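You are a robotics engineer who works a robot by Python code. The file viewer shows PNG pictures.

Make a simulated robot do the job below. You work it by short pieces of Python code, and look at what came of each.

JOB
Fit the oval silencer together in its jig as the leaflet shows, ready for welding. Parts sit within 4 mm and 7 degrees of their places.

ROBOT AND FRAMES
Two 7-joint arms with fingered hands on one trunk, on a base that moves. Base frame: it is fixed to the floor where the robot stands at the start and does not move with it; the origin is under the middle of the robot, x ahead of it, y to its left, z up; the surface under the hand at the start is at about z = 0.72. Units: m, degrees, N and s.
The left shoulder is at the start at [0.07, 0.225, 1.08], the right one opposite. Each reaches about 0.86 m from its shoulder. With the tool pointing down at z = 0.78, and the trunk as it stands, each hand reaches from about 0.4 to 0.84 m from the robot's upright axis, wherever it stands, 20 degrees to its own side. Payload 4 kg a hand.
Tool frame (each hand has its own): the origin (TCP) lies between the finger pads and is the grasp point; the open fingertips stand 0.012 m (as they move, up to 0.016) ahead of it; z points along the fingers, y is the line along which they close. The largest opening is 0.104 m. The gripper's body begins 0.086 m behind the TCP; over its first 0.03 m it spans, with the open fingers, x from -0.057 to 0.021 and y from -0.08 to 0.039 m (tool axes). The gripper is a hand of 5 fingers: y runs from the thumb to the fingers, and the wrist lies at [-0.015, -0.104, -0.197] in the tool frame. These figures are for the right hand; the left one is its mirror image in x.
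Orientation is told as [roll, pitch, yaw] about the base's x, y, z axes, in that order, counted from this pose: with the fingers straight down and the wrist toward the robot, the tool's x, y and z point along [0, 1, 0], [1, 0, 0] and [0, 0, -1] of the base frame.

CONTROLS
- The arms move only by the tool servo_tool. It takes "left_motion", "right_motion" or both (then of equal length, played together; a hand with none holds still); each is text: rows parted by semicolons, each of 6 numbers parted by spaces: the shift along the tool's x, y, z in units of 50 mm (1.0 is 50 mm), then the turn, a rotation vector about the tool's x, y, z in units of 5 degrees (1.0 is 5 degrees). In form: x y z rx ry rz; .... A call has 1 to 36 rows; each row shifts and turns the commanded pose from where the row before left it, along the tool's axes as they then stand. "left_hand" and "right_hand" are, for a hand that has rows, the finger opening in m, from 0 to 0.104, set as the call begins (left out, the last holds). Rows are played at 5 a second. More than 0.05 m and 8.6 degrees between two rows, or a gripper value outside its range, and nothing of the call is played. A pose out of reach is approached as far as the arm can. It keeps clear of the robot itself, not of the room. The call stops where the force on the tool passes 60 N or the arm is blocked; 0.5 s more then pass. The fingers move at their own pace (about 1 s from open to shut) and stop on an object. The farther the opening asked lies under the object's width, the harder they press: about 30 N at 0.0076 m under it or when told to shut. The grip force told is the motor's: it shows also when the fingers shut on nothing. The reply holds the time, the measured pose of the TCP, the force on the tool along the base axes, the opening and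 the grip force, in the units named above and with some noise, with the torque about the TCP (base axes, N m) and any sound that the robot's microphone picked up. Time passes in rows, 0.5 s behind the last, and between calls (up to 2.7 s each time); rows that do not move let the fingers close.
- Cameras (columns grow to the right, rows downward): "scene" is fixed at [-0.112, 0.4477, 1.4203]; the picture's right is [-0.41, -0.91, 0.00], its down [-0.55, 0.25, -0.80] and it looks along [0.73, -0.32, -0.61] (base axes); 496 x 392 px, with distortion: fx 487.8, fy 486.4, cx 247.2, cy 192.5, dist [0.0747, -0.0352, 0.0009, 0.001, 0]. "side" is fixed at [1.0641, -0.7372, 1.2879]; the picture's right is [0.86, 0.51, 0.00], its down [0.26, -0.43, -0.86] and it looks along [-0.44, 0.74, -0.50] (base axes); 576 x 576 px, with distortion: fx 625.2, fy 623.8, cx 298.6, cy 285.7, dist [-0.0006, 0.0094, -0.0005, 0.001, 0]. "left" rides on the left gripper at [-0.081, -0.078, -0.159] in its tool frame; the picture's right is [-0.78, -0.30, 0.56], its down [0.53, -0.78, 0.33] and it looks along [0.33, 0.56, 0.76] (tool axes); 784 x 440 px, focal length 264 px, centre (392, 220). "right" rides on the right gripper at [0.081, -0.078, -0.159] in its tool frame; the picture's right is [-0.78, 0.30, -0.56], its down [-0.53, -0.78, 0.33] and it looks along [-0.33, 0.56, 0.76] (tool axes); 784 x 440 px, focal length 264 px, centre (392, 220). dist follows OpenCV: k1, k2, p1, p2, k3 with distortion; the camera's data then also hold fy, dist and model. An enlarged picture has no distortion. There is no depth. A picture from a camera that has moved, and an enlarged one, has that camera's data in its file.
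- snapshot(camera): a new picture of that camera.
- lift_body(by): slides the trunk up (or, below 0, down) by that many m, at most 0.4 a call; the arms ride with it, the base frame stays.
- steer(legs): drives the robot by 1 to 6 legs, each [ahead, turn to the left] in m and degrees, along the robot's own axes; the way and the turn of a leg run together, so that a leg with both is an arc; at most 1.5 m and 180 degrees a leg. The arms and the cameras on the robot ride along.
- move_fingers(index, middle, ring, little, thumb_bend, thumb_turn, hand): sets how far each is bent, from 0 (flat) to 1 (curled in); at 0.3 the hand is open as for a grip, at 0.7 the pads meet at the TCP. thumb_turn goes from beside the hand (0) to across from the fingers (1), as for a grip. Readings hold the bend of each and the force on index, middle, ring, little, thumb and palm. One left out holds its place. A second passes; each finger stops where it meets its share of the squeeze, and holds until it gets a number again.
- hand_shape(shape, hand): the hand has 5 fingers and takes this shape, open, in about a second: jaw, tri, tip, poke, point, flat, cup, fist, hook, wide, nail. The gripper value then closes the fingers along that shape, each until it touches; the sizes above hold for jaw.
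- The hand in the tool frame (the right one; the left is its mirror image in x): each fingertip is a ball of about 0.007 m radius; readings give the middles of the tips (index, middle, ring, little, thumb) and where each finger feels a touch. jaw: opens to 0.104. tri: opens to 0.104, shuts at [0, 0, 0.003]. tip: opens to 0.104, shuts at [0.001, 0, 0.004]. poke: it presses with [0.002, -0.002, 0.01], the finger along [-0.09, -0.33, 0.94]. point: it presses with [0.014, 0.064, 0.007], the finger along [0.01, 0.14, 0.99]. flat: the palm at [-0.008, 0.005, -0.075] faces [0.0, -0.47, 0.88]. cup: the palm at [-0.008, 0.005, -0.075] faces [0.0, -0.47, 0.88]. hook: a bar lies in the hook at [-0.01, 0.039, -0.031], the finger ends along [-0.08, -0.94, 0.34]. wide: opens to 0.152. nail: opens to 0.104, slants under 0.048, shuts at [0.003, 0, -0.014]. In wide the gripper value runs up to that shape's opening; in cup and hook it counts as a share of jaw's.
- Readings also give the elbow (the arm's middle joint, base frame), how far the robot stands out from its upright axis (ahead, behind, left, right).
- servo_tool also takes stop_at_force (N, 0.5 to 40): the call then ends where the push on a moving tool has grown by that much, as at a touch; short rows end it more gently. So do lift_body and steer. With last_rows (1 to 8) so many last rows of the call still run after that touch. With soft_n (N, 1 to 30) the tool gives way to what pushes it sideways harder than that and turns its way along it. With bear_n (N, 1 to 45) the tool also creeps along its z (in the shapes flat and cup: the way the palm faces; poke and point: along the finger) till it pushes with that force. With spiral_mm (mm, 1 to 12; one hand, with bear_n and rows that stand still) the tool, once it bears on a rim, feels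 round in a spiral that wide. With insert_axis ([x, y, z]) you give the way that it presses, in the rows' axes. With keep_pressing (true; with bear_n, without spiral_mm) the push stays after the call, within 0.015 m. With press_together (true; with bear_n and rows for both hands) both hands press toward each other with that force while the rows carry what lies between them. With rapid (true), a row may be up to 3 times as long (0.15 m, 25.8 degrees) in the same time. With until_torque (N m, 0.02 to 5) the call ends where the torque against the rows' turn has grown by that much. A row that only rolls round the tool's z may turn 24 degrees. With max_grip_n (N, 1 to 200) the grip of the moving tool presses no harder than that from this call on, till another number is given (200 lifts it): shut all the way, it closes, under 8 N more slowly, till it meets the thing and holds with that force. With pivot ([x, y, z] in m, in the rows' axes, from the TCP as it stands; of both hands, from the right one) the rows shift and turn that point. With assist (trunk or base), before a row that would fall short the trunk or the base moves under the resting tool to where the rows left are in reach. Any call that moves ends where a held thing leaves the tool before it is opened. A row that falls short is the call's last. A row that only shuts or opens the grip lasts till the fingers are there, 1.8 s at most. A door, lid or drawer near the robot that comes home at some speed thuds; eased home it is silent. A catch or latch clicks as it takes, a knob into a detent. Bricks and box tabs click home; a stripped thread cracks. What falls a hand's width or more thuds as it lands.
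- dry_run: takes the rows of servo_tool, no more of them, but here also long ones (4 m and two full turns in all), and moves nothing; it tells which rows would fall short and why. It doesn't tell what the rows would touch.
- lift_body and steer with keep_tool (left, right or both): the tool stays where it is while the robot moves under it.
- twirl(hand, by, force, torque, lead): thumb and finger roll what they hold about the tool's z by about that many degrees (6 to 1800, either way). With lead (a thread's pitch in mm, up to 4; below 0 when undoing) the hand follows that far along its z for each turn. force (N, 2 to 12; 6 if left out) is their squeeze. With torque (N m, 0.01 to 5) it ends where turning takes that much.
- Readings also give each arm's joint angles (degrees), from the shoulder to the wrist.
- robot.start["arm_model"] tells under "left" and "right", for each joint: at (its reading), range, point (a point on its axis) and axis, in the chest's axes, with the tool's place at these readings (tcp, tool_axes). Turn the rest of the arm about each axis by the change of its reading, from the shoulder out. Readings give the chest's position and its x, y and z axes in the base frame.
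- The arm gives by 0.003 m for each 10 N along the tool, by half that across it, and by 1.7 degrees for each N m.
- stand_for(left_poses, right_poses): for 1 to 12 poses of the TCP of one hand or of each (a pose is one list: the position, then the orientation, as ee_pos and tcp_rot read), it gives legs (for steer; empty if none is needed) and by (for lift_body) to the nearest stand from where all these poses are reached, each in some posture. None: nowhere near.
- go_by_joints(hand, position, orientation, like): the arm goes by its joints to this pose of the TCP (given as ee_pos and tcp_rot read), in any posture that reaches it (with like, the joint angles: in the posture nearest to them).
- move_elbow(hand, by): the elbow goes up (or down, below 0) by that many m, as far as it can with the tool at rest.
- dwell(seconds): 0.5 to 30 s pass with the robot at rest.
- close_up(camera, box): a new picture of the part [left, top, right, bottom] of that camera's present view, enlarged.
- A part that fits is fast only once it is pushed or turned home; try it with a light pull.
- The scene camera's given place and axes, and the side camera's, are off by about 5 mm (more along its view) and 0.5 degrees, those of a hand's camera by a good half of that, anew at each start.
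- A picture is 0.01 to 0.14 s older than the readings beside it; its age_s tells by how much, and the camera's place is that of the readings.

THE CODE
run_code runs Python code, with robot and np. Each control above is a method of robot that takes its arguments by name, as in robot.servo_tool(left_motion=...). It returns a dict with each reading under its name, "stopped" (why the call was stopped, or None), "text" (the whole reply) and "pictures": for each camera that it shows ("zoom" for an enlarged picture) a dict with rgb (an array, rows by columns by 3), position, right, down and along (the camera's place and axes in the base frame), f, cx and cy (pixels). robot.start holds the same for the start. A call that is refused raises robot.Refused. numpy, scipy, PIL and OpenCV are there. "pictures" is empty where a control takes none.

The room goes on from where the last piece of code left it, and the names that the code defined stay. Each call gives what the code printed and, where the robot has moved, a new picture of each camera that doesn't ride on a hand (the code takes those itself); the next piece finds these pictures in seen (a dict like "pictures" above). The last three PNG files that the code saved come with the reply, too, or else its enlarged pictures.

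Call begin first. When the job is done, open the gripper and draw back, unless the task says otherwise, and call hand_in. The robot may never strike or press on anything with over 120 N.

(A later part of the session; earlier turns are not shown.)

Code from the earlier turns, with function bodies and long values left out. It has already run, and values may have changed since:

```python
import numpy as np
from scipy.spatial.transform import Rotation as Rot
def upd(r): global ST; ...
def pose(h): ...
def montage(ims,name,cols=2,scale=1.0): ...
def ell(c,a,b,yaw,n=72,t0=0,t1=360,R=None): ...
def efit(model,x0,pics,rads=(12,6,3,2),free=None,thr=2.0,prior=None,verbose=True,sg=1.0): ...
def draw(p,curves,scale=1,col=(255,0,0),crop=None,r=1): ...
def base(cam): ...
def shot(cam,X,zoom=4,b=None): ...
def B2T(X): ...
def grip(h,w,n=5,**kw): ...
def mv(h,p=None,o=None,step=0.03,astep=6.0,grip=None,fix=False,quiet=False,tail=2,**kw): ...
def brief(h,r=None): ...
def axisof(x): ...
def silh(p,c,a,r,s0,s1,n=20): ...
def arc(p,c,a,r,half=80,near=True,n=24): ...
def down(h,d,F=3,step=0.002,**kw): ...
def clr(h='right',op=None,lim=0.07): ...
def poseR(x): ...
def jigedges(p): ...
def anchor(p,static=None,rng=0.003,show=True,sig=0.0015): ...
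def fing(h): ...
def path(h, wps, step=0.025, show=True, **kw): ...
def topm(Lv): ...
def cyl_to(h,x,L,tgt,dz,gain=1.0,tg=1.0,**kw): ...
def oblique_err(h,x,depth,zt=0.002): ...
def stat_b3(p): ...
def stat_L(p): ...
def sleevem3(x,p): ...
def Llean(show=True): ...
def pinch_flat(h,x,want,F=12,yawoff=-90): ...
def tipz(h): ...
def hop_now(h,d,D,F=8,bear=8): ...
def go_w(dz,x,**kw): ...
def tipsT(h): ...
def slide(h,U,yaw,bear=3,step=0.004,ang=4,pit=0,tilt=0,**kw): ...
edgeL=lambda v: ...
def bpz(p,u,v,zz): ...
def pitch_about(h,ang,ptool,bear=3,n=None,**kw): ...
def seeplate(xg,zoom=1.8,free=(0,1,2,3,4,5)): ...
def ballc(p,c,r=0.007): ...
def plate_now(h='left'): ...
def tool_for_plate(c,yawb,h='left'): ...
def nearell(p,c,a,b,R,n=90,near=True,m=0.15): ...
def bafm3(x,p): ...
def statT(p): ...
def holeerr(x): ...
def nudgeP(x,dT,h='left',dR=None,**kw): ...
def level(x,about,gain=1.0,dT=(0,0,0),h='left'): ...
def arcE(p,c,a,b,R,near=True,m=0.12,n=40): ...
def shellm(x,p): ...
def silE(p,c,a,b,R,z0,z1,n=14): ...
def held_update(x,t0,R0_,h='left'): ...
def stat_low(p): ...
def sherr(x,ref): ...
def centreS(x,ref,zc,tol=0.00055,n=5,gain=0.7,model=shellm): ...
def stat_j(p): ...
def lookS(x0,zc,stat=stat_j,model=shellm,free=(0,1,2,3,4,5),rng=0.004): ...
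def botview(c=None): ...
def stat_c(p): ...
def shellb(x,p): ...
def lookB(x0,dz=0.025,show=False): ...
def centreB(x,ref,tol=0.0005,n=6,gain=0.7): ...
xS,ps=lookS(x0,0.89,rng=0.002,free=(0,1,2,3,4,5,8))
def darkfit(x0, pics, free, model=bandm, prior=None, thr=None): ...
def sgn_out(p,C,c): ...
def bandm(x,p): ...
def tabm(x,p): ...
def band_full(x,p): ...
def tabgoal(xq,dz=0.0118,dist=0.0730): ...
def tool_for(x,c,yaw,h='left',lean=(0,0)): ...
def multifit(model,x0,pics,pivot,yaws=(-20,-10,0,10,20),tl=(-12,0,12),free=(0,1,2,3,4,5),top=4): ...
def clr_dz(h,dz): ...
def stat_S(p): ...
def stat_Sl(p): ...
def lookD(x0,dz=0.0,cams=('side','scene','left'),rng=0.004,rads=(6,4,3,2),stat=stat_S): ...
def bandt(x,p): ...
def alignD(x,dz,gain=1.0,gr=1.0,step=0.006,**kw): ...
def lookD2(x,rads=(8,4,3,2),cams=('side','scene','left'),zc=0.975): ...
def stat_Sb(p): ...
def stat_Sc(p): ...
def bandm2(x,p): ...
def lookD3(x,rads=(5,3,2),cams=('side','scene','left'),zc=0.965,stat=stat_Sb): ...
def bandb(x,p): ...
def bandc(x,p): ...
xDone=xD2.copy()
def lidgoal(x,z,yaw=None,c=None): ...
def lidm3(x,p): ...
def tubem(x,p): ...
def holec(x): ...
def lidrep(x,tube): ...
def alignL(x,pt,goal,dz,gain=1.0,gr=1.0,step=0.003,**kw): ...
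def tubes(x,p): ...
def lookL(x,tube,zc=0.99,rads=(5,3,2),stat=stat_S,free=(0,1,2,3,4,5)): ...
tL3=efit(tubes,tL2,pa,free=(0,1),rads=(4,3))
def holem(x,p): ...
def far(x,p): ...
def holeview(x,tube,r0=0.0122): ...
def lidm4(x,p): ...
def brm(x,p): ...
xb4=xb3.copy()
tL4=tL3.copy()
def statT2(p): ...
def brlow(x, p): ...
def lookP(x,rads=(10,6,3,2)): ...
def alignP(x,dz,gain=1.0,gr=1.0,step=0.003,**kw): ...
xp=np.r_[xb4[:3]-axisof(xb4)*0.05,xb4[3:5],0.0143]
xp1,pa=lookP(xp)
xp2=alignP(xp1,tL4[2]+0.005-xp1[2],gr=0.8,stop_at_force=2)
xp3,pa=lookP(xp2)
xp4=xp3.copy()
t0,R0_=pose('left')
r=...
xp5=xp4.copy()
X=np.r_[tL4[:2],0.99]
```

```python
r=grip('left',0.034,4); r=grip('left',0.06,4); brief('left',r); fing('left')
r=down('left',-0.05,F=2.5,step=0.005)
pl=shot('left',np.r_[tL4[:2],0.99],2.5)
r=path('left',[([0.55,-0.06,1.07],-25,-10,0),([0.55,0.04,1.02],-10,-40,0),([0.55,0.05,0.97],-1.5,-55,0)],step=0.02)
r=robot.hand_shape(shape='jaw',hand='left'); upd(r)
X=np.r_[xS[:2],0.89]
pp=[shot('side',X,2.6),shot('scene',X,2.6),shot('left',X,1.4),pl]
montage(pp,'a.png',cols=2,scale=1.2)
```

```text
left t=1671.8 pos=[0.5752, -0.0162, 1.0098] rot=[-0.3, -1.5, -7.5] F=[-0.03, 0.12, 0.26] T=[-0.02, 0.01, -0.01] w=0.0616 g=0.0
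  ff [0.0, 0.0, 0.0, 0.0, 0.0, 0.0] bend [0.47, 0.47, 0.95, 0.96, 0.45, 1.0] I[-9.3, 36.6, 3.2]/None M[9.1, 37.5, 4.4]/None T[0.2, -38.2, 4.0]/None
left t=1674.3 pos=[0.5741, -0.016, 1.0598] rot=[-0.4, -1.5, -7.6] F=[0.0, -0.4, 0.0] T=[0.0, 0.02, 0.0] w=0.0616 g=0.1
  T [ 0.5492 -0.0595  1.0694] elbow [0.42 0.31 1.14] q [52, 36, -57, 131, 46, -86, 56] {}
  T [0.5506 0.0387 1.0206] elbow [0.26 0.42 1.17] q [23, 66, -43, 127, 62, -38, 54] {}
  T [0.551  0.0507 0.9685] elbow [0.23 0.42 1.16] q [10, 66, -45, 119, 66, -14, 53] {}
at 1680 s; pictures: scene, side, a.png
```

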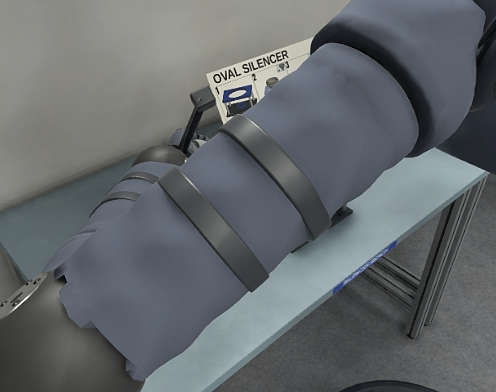

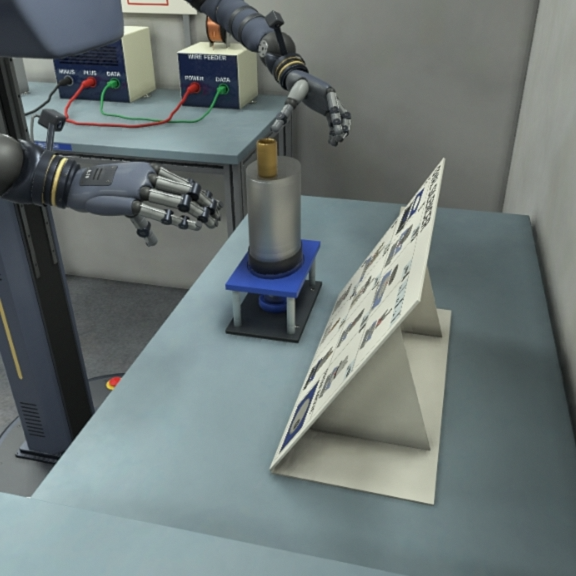

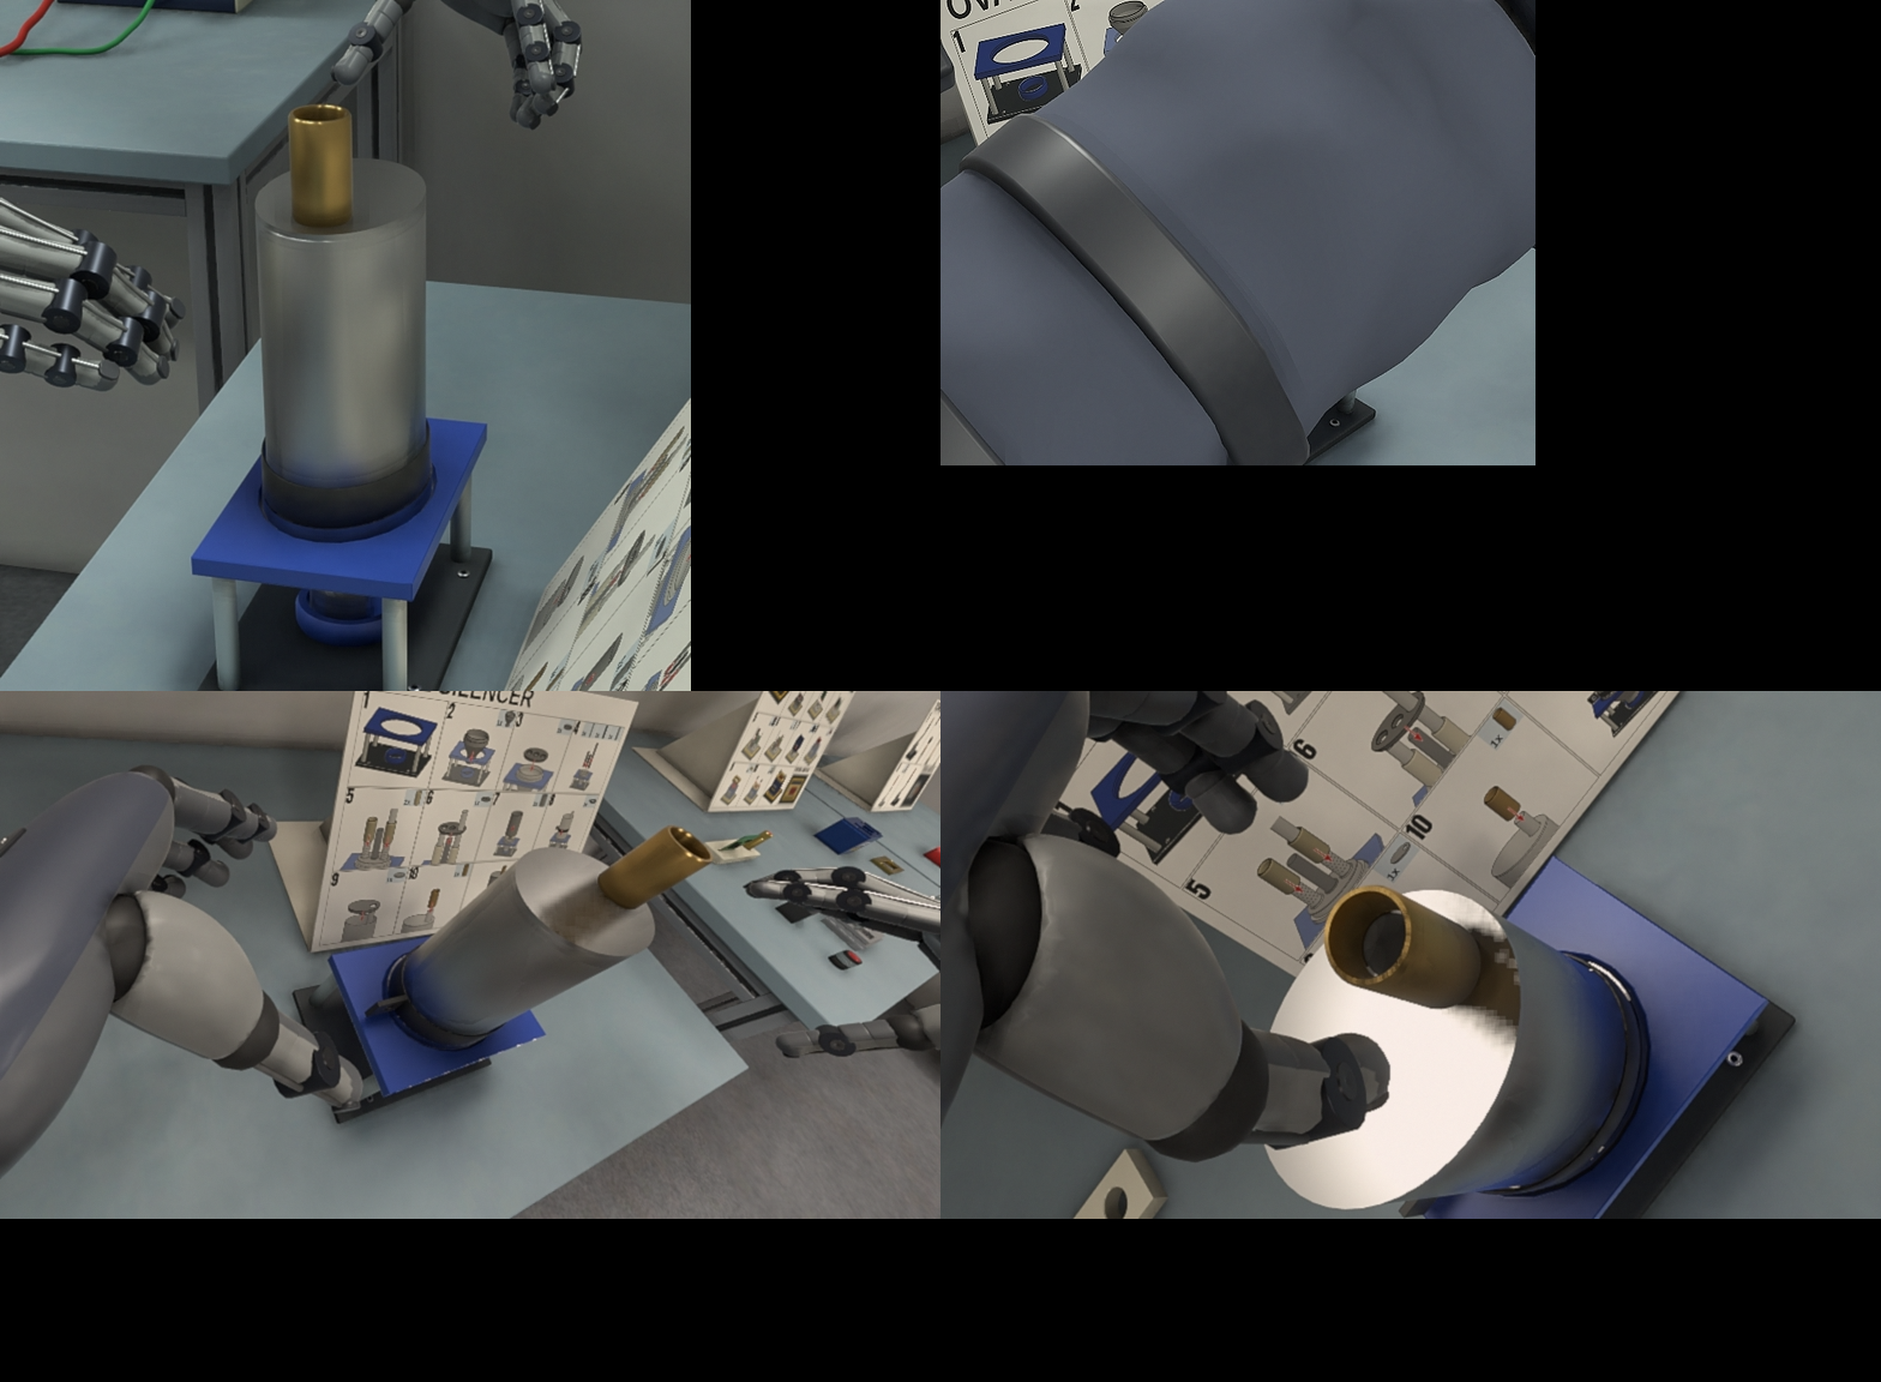

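```python
Xt=np.r_[xS[:2],0.975]
def statSh(p): return silE(p,xS[:3],0.056,0.040,poseR(xS),-0.09,-0.004,30)+[ell(xS[:3]+[0,0,0.003],0.056,0.040,0,80,R=poseR(xS))]
raw=[shot('side',Xt,5),shot('left',Xt,3),shot('right',Xt,2.5)]
pa=[anchor(p,statSh) for p in raw]
xf=efit(brm,np.r_[tL4[:2],xS[2]+0.053,0,0,0.0144,0.0122,0.05],pa,free=(0,1,2,3,4),rads=(6,4,3,2))
bot=xf[:3]-axisof(xf)*0.05
print('brass bottom in shell frame',(poseR(xS).T@(bot-xS[:3])*1000).round(2),'tilt',xf[3:5].round(2))
Xb=np.r_[xS[:2],0.83]
pb=[anchor(shot('left',Xb,3),jigedges),anchor(shot('side',Xb,5),jigedges)]
xd=efit(bandc,xDone,pb[:1],free=(0,1,5),rads=(5,3,2)); print('band',xd[:6])
# whole stack against the jig in one picture
pw=anchor(shot('side',np.r_[xS[:2],0.88],2.6),jigedges)
xs2=efit(lambda x,p:silE(p,x[:3],0.056,0.040,poseR(x),-0.12,-0.004,30)+[ell(x[:3]+[0,0,0.003],0.056,0.040,0,80,R=poseR(x))],xS,[pw],free=(0,2,5),rads=(4,3,2)); print('shell/lid',xs2[:6],(xs2[:3]-xS[:3])*1000)
montage([draw(p,brm(xf,p)+statSh(p),r=0.7) for p in pa]+[draw(pb[0],bandc(xd,pb[0]),r=0.7)],'a.png',cols=2,scale=1.2)
```

```text
pic 0 inl 110/140 med 0.12;
   anchor side [-3.15  2.86 -0.34]
 pic 0 inl 115/140 med 0.28;
   anchor left [ 1.4  -0.12 -2.33]
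 pic 0 inl 97/140 med 0.30;
   anchor right [ 1.27  0.16 -1.59]
 pic 0 inl 75/112 med 0.40; pic 1 inl 79/112 med 0.40; pic 2 inl 68/112 med 0.39;
brass bottom in shell frame [-32.29  -0.78   3.03] tilt [-0.27 -0.69]
 pic 0 inl 79/125 med 0.39;
   anchor left [0.33 2.16 0.82]
 pic 0 inl 89/150 med 0.19;
   anchor side [ 3.19 -5.6   3.34]
 pic 0 inl 61/118 med 0.40;
band [  0.5707   0.0135   0.8373   0.       0.     108.5248]
 pic 0 inl 115/150 med 0.28;
   anchor side [ 2.68 -4.58  2.75]
 pic 0 inl 109/140 med 0.14;
shell/lid [  0.5678   0.0144   0.9663   0.       0.     108.4738] [-1.0123  0.      0.0165]
at 1680 s; pictures: a.png
```

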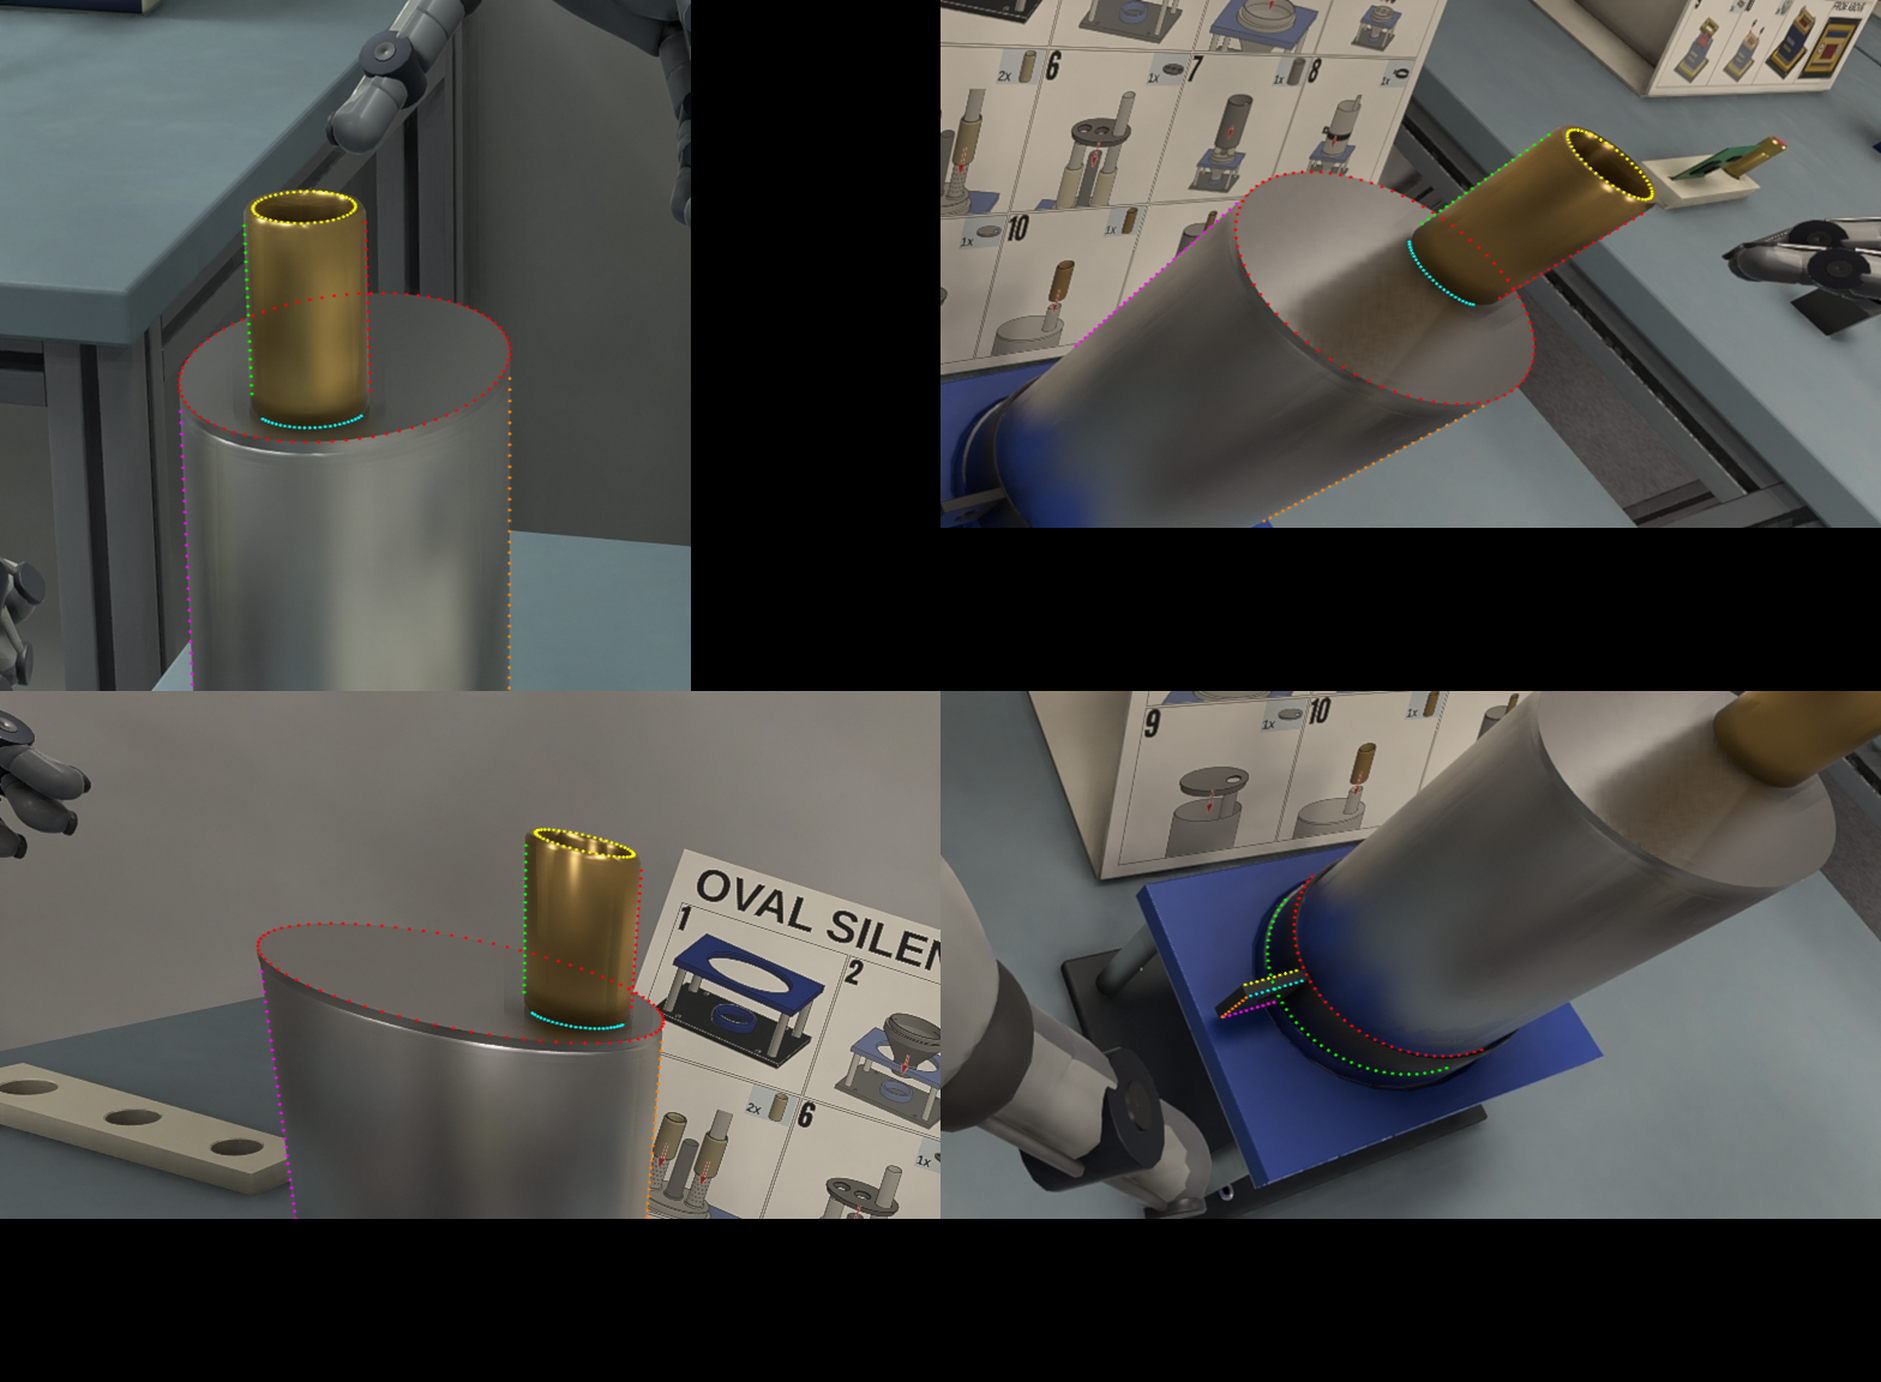

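```python
tl,Rl=pose('left'); tr,Rr=pose('right')
r=path('left',[([0.53,0.15,0.99],Rl)],step=0.02)
r=path('right',[(B2T(tr)+[-0.01,-0.06,0.02],Rr)],step=0.02)
try:
    r=robot.move_elbow(hand='left',by=-0.10); upd(r); clr('left')
except Exception as ex: print(ex)
r=robot.dwell(seconds=3); upd(r); brief('left',r); brief('right',r)
X=np.r_[xS[:2],0.88]
montage([shot('side',X,2.4),shot('left',X,1.8),base('left'),base('right')],'a.png',cols=2,scale=1.2)
```

```text
T [0.5298 0.1497 0.9907] elbow [0.18 0.45 1.23] q [-23, 79, -10, 116, 139, -16, -16] {}
  T [ 0.4632 -0.4046  0.9705] elbow [ 0.17 -0.65  1.3 ] q [51, 96, -120, 131, -81, -48, 164] {}
  T [0.5296 0.1505 0.9902] elbow [0.14 0.41 1.14] q [-26, 59, 6, 116, 104, -35, 9] {}
left t=1687.9 pos=[0.4596, 0.3037, 0.9903] rot=[-54.7, 0.2, 16.3] F=[-0.08, 0.13, -0.08] T=[0.0, -0.02, 0.03] w=0.1036 g=0.0
right t=1687.9 pos=[0.5624, -0.2456, 0.9698] rot=[26.4, -30.9, 11.9] F=[-0.14, 0.17, -0.02] T=[0.03, 0.0, -0.02] w=0.0985 g=0.0
at 1688 s; pictures: scene, side, a.png
```

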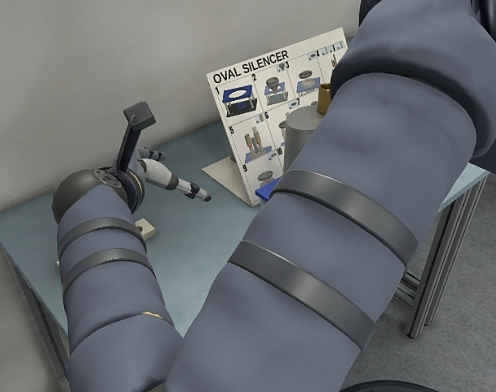

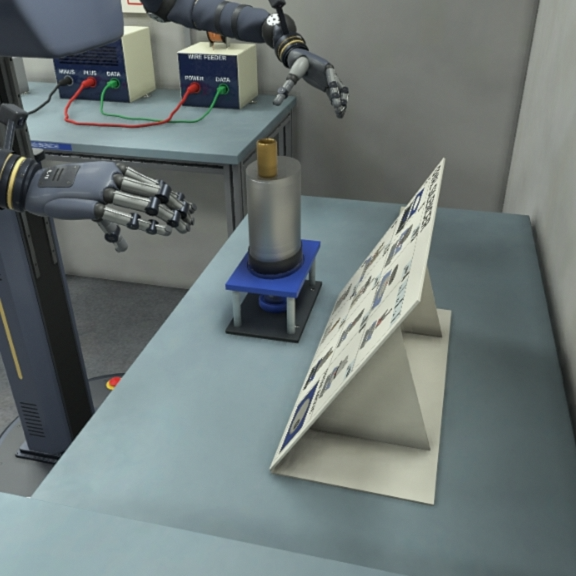

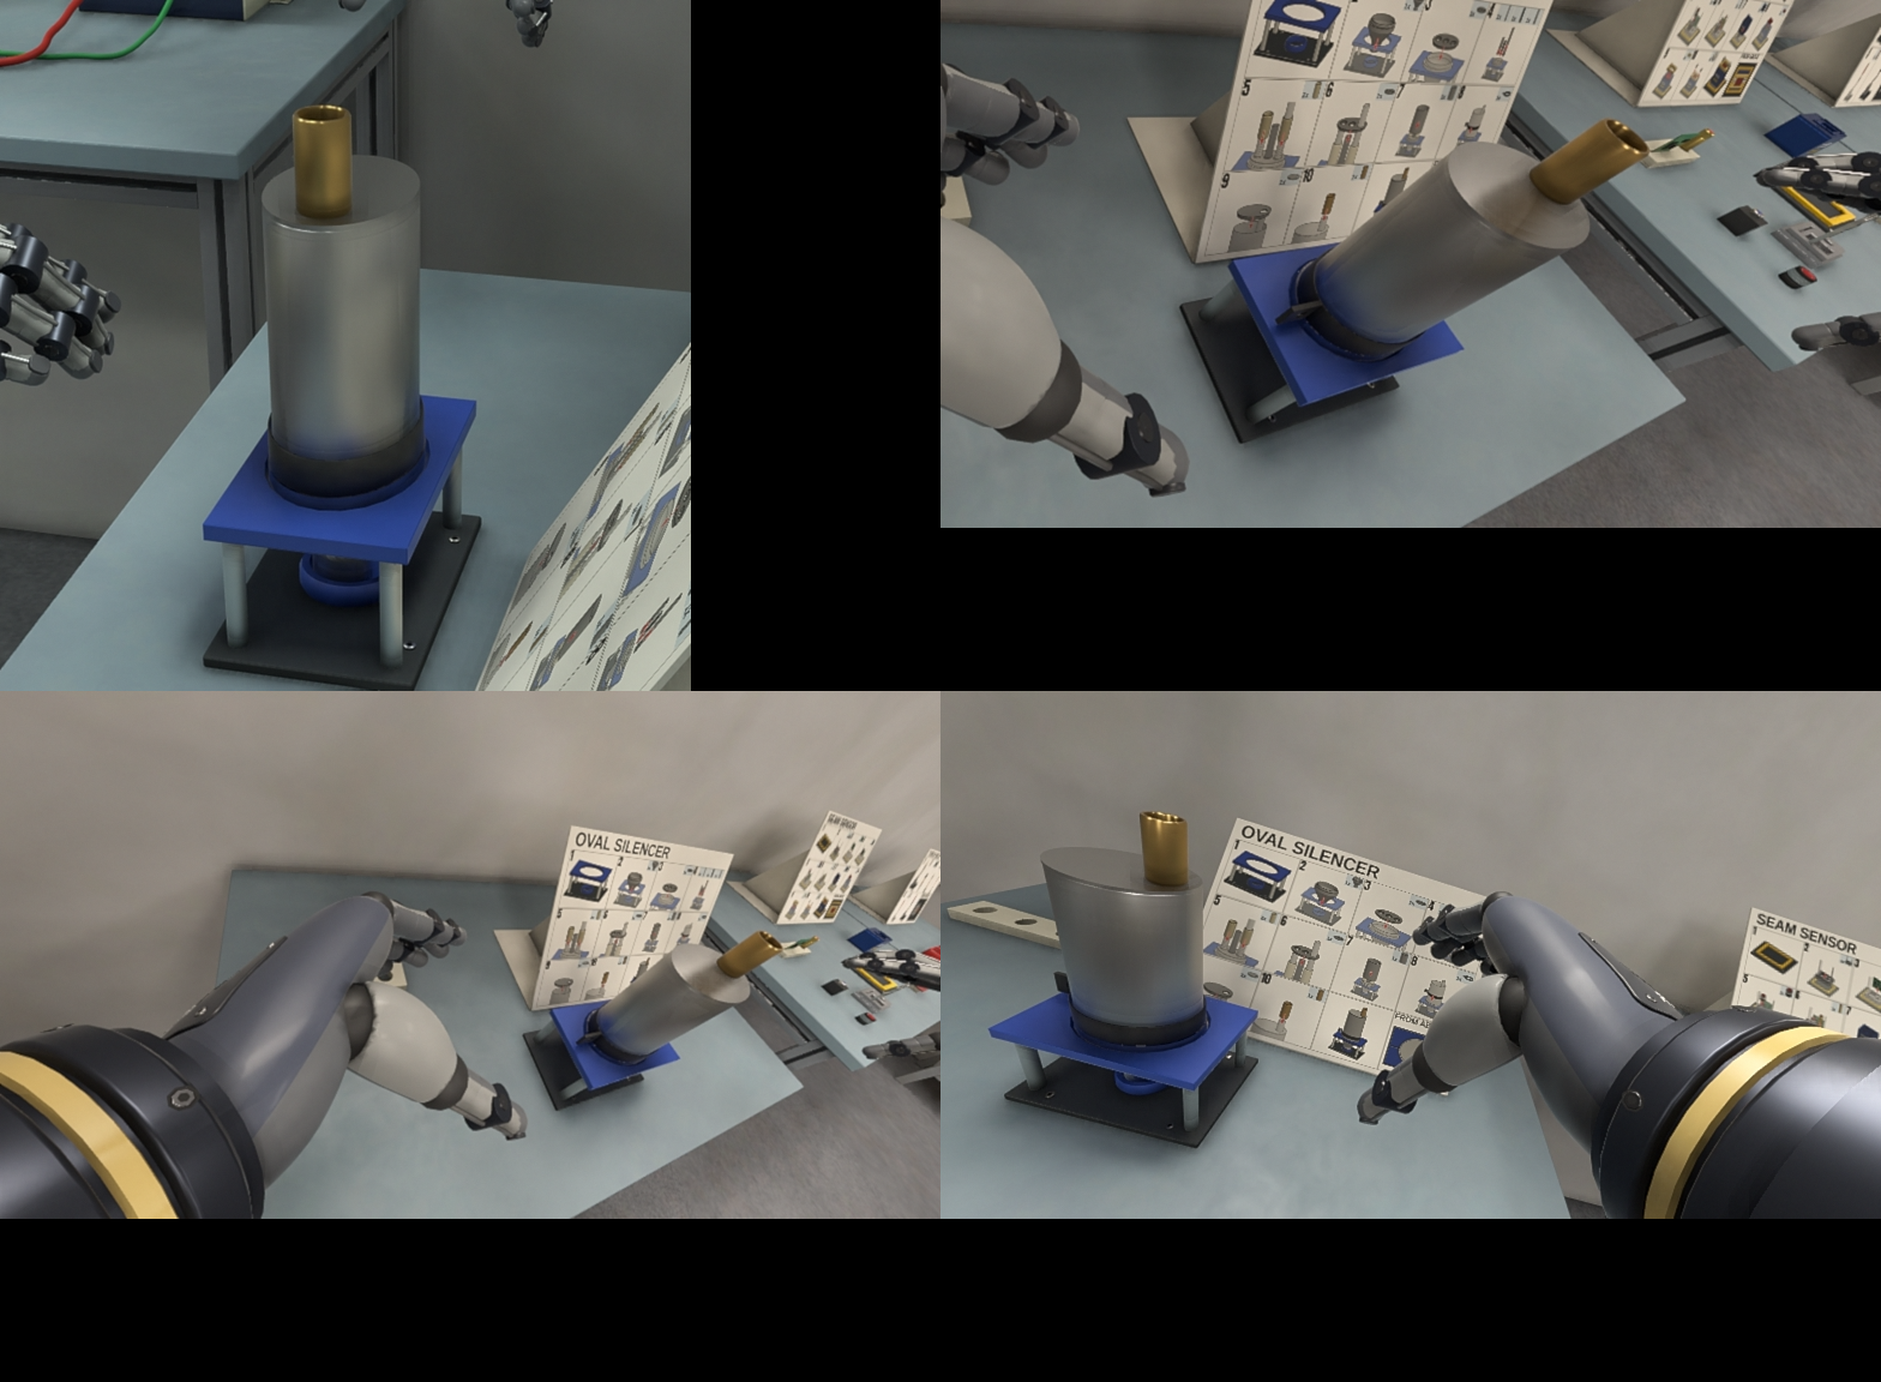

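Request:
hand_in()

```text
Handed in.
```

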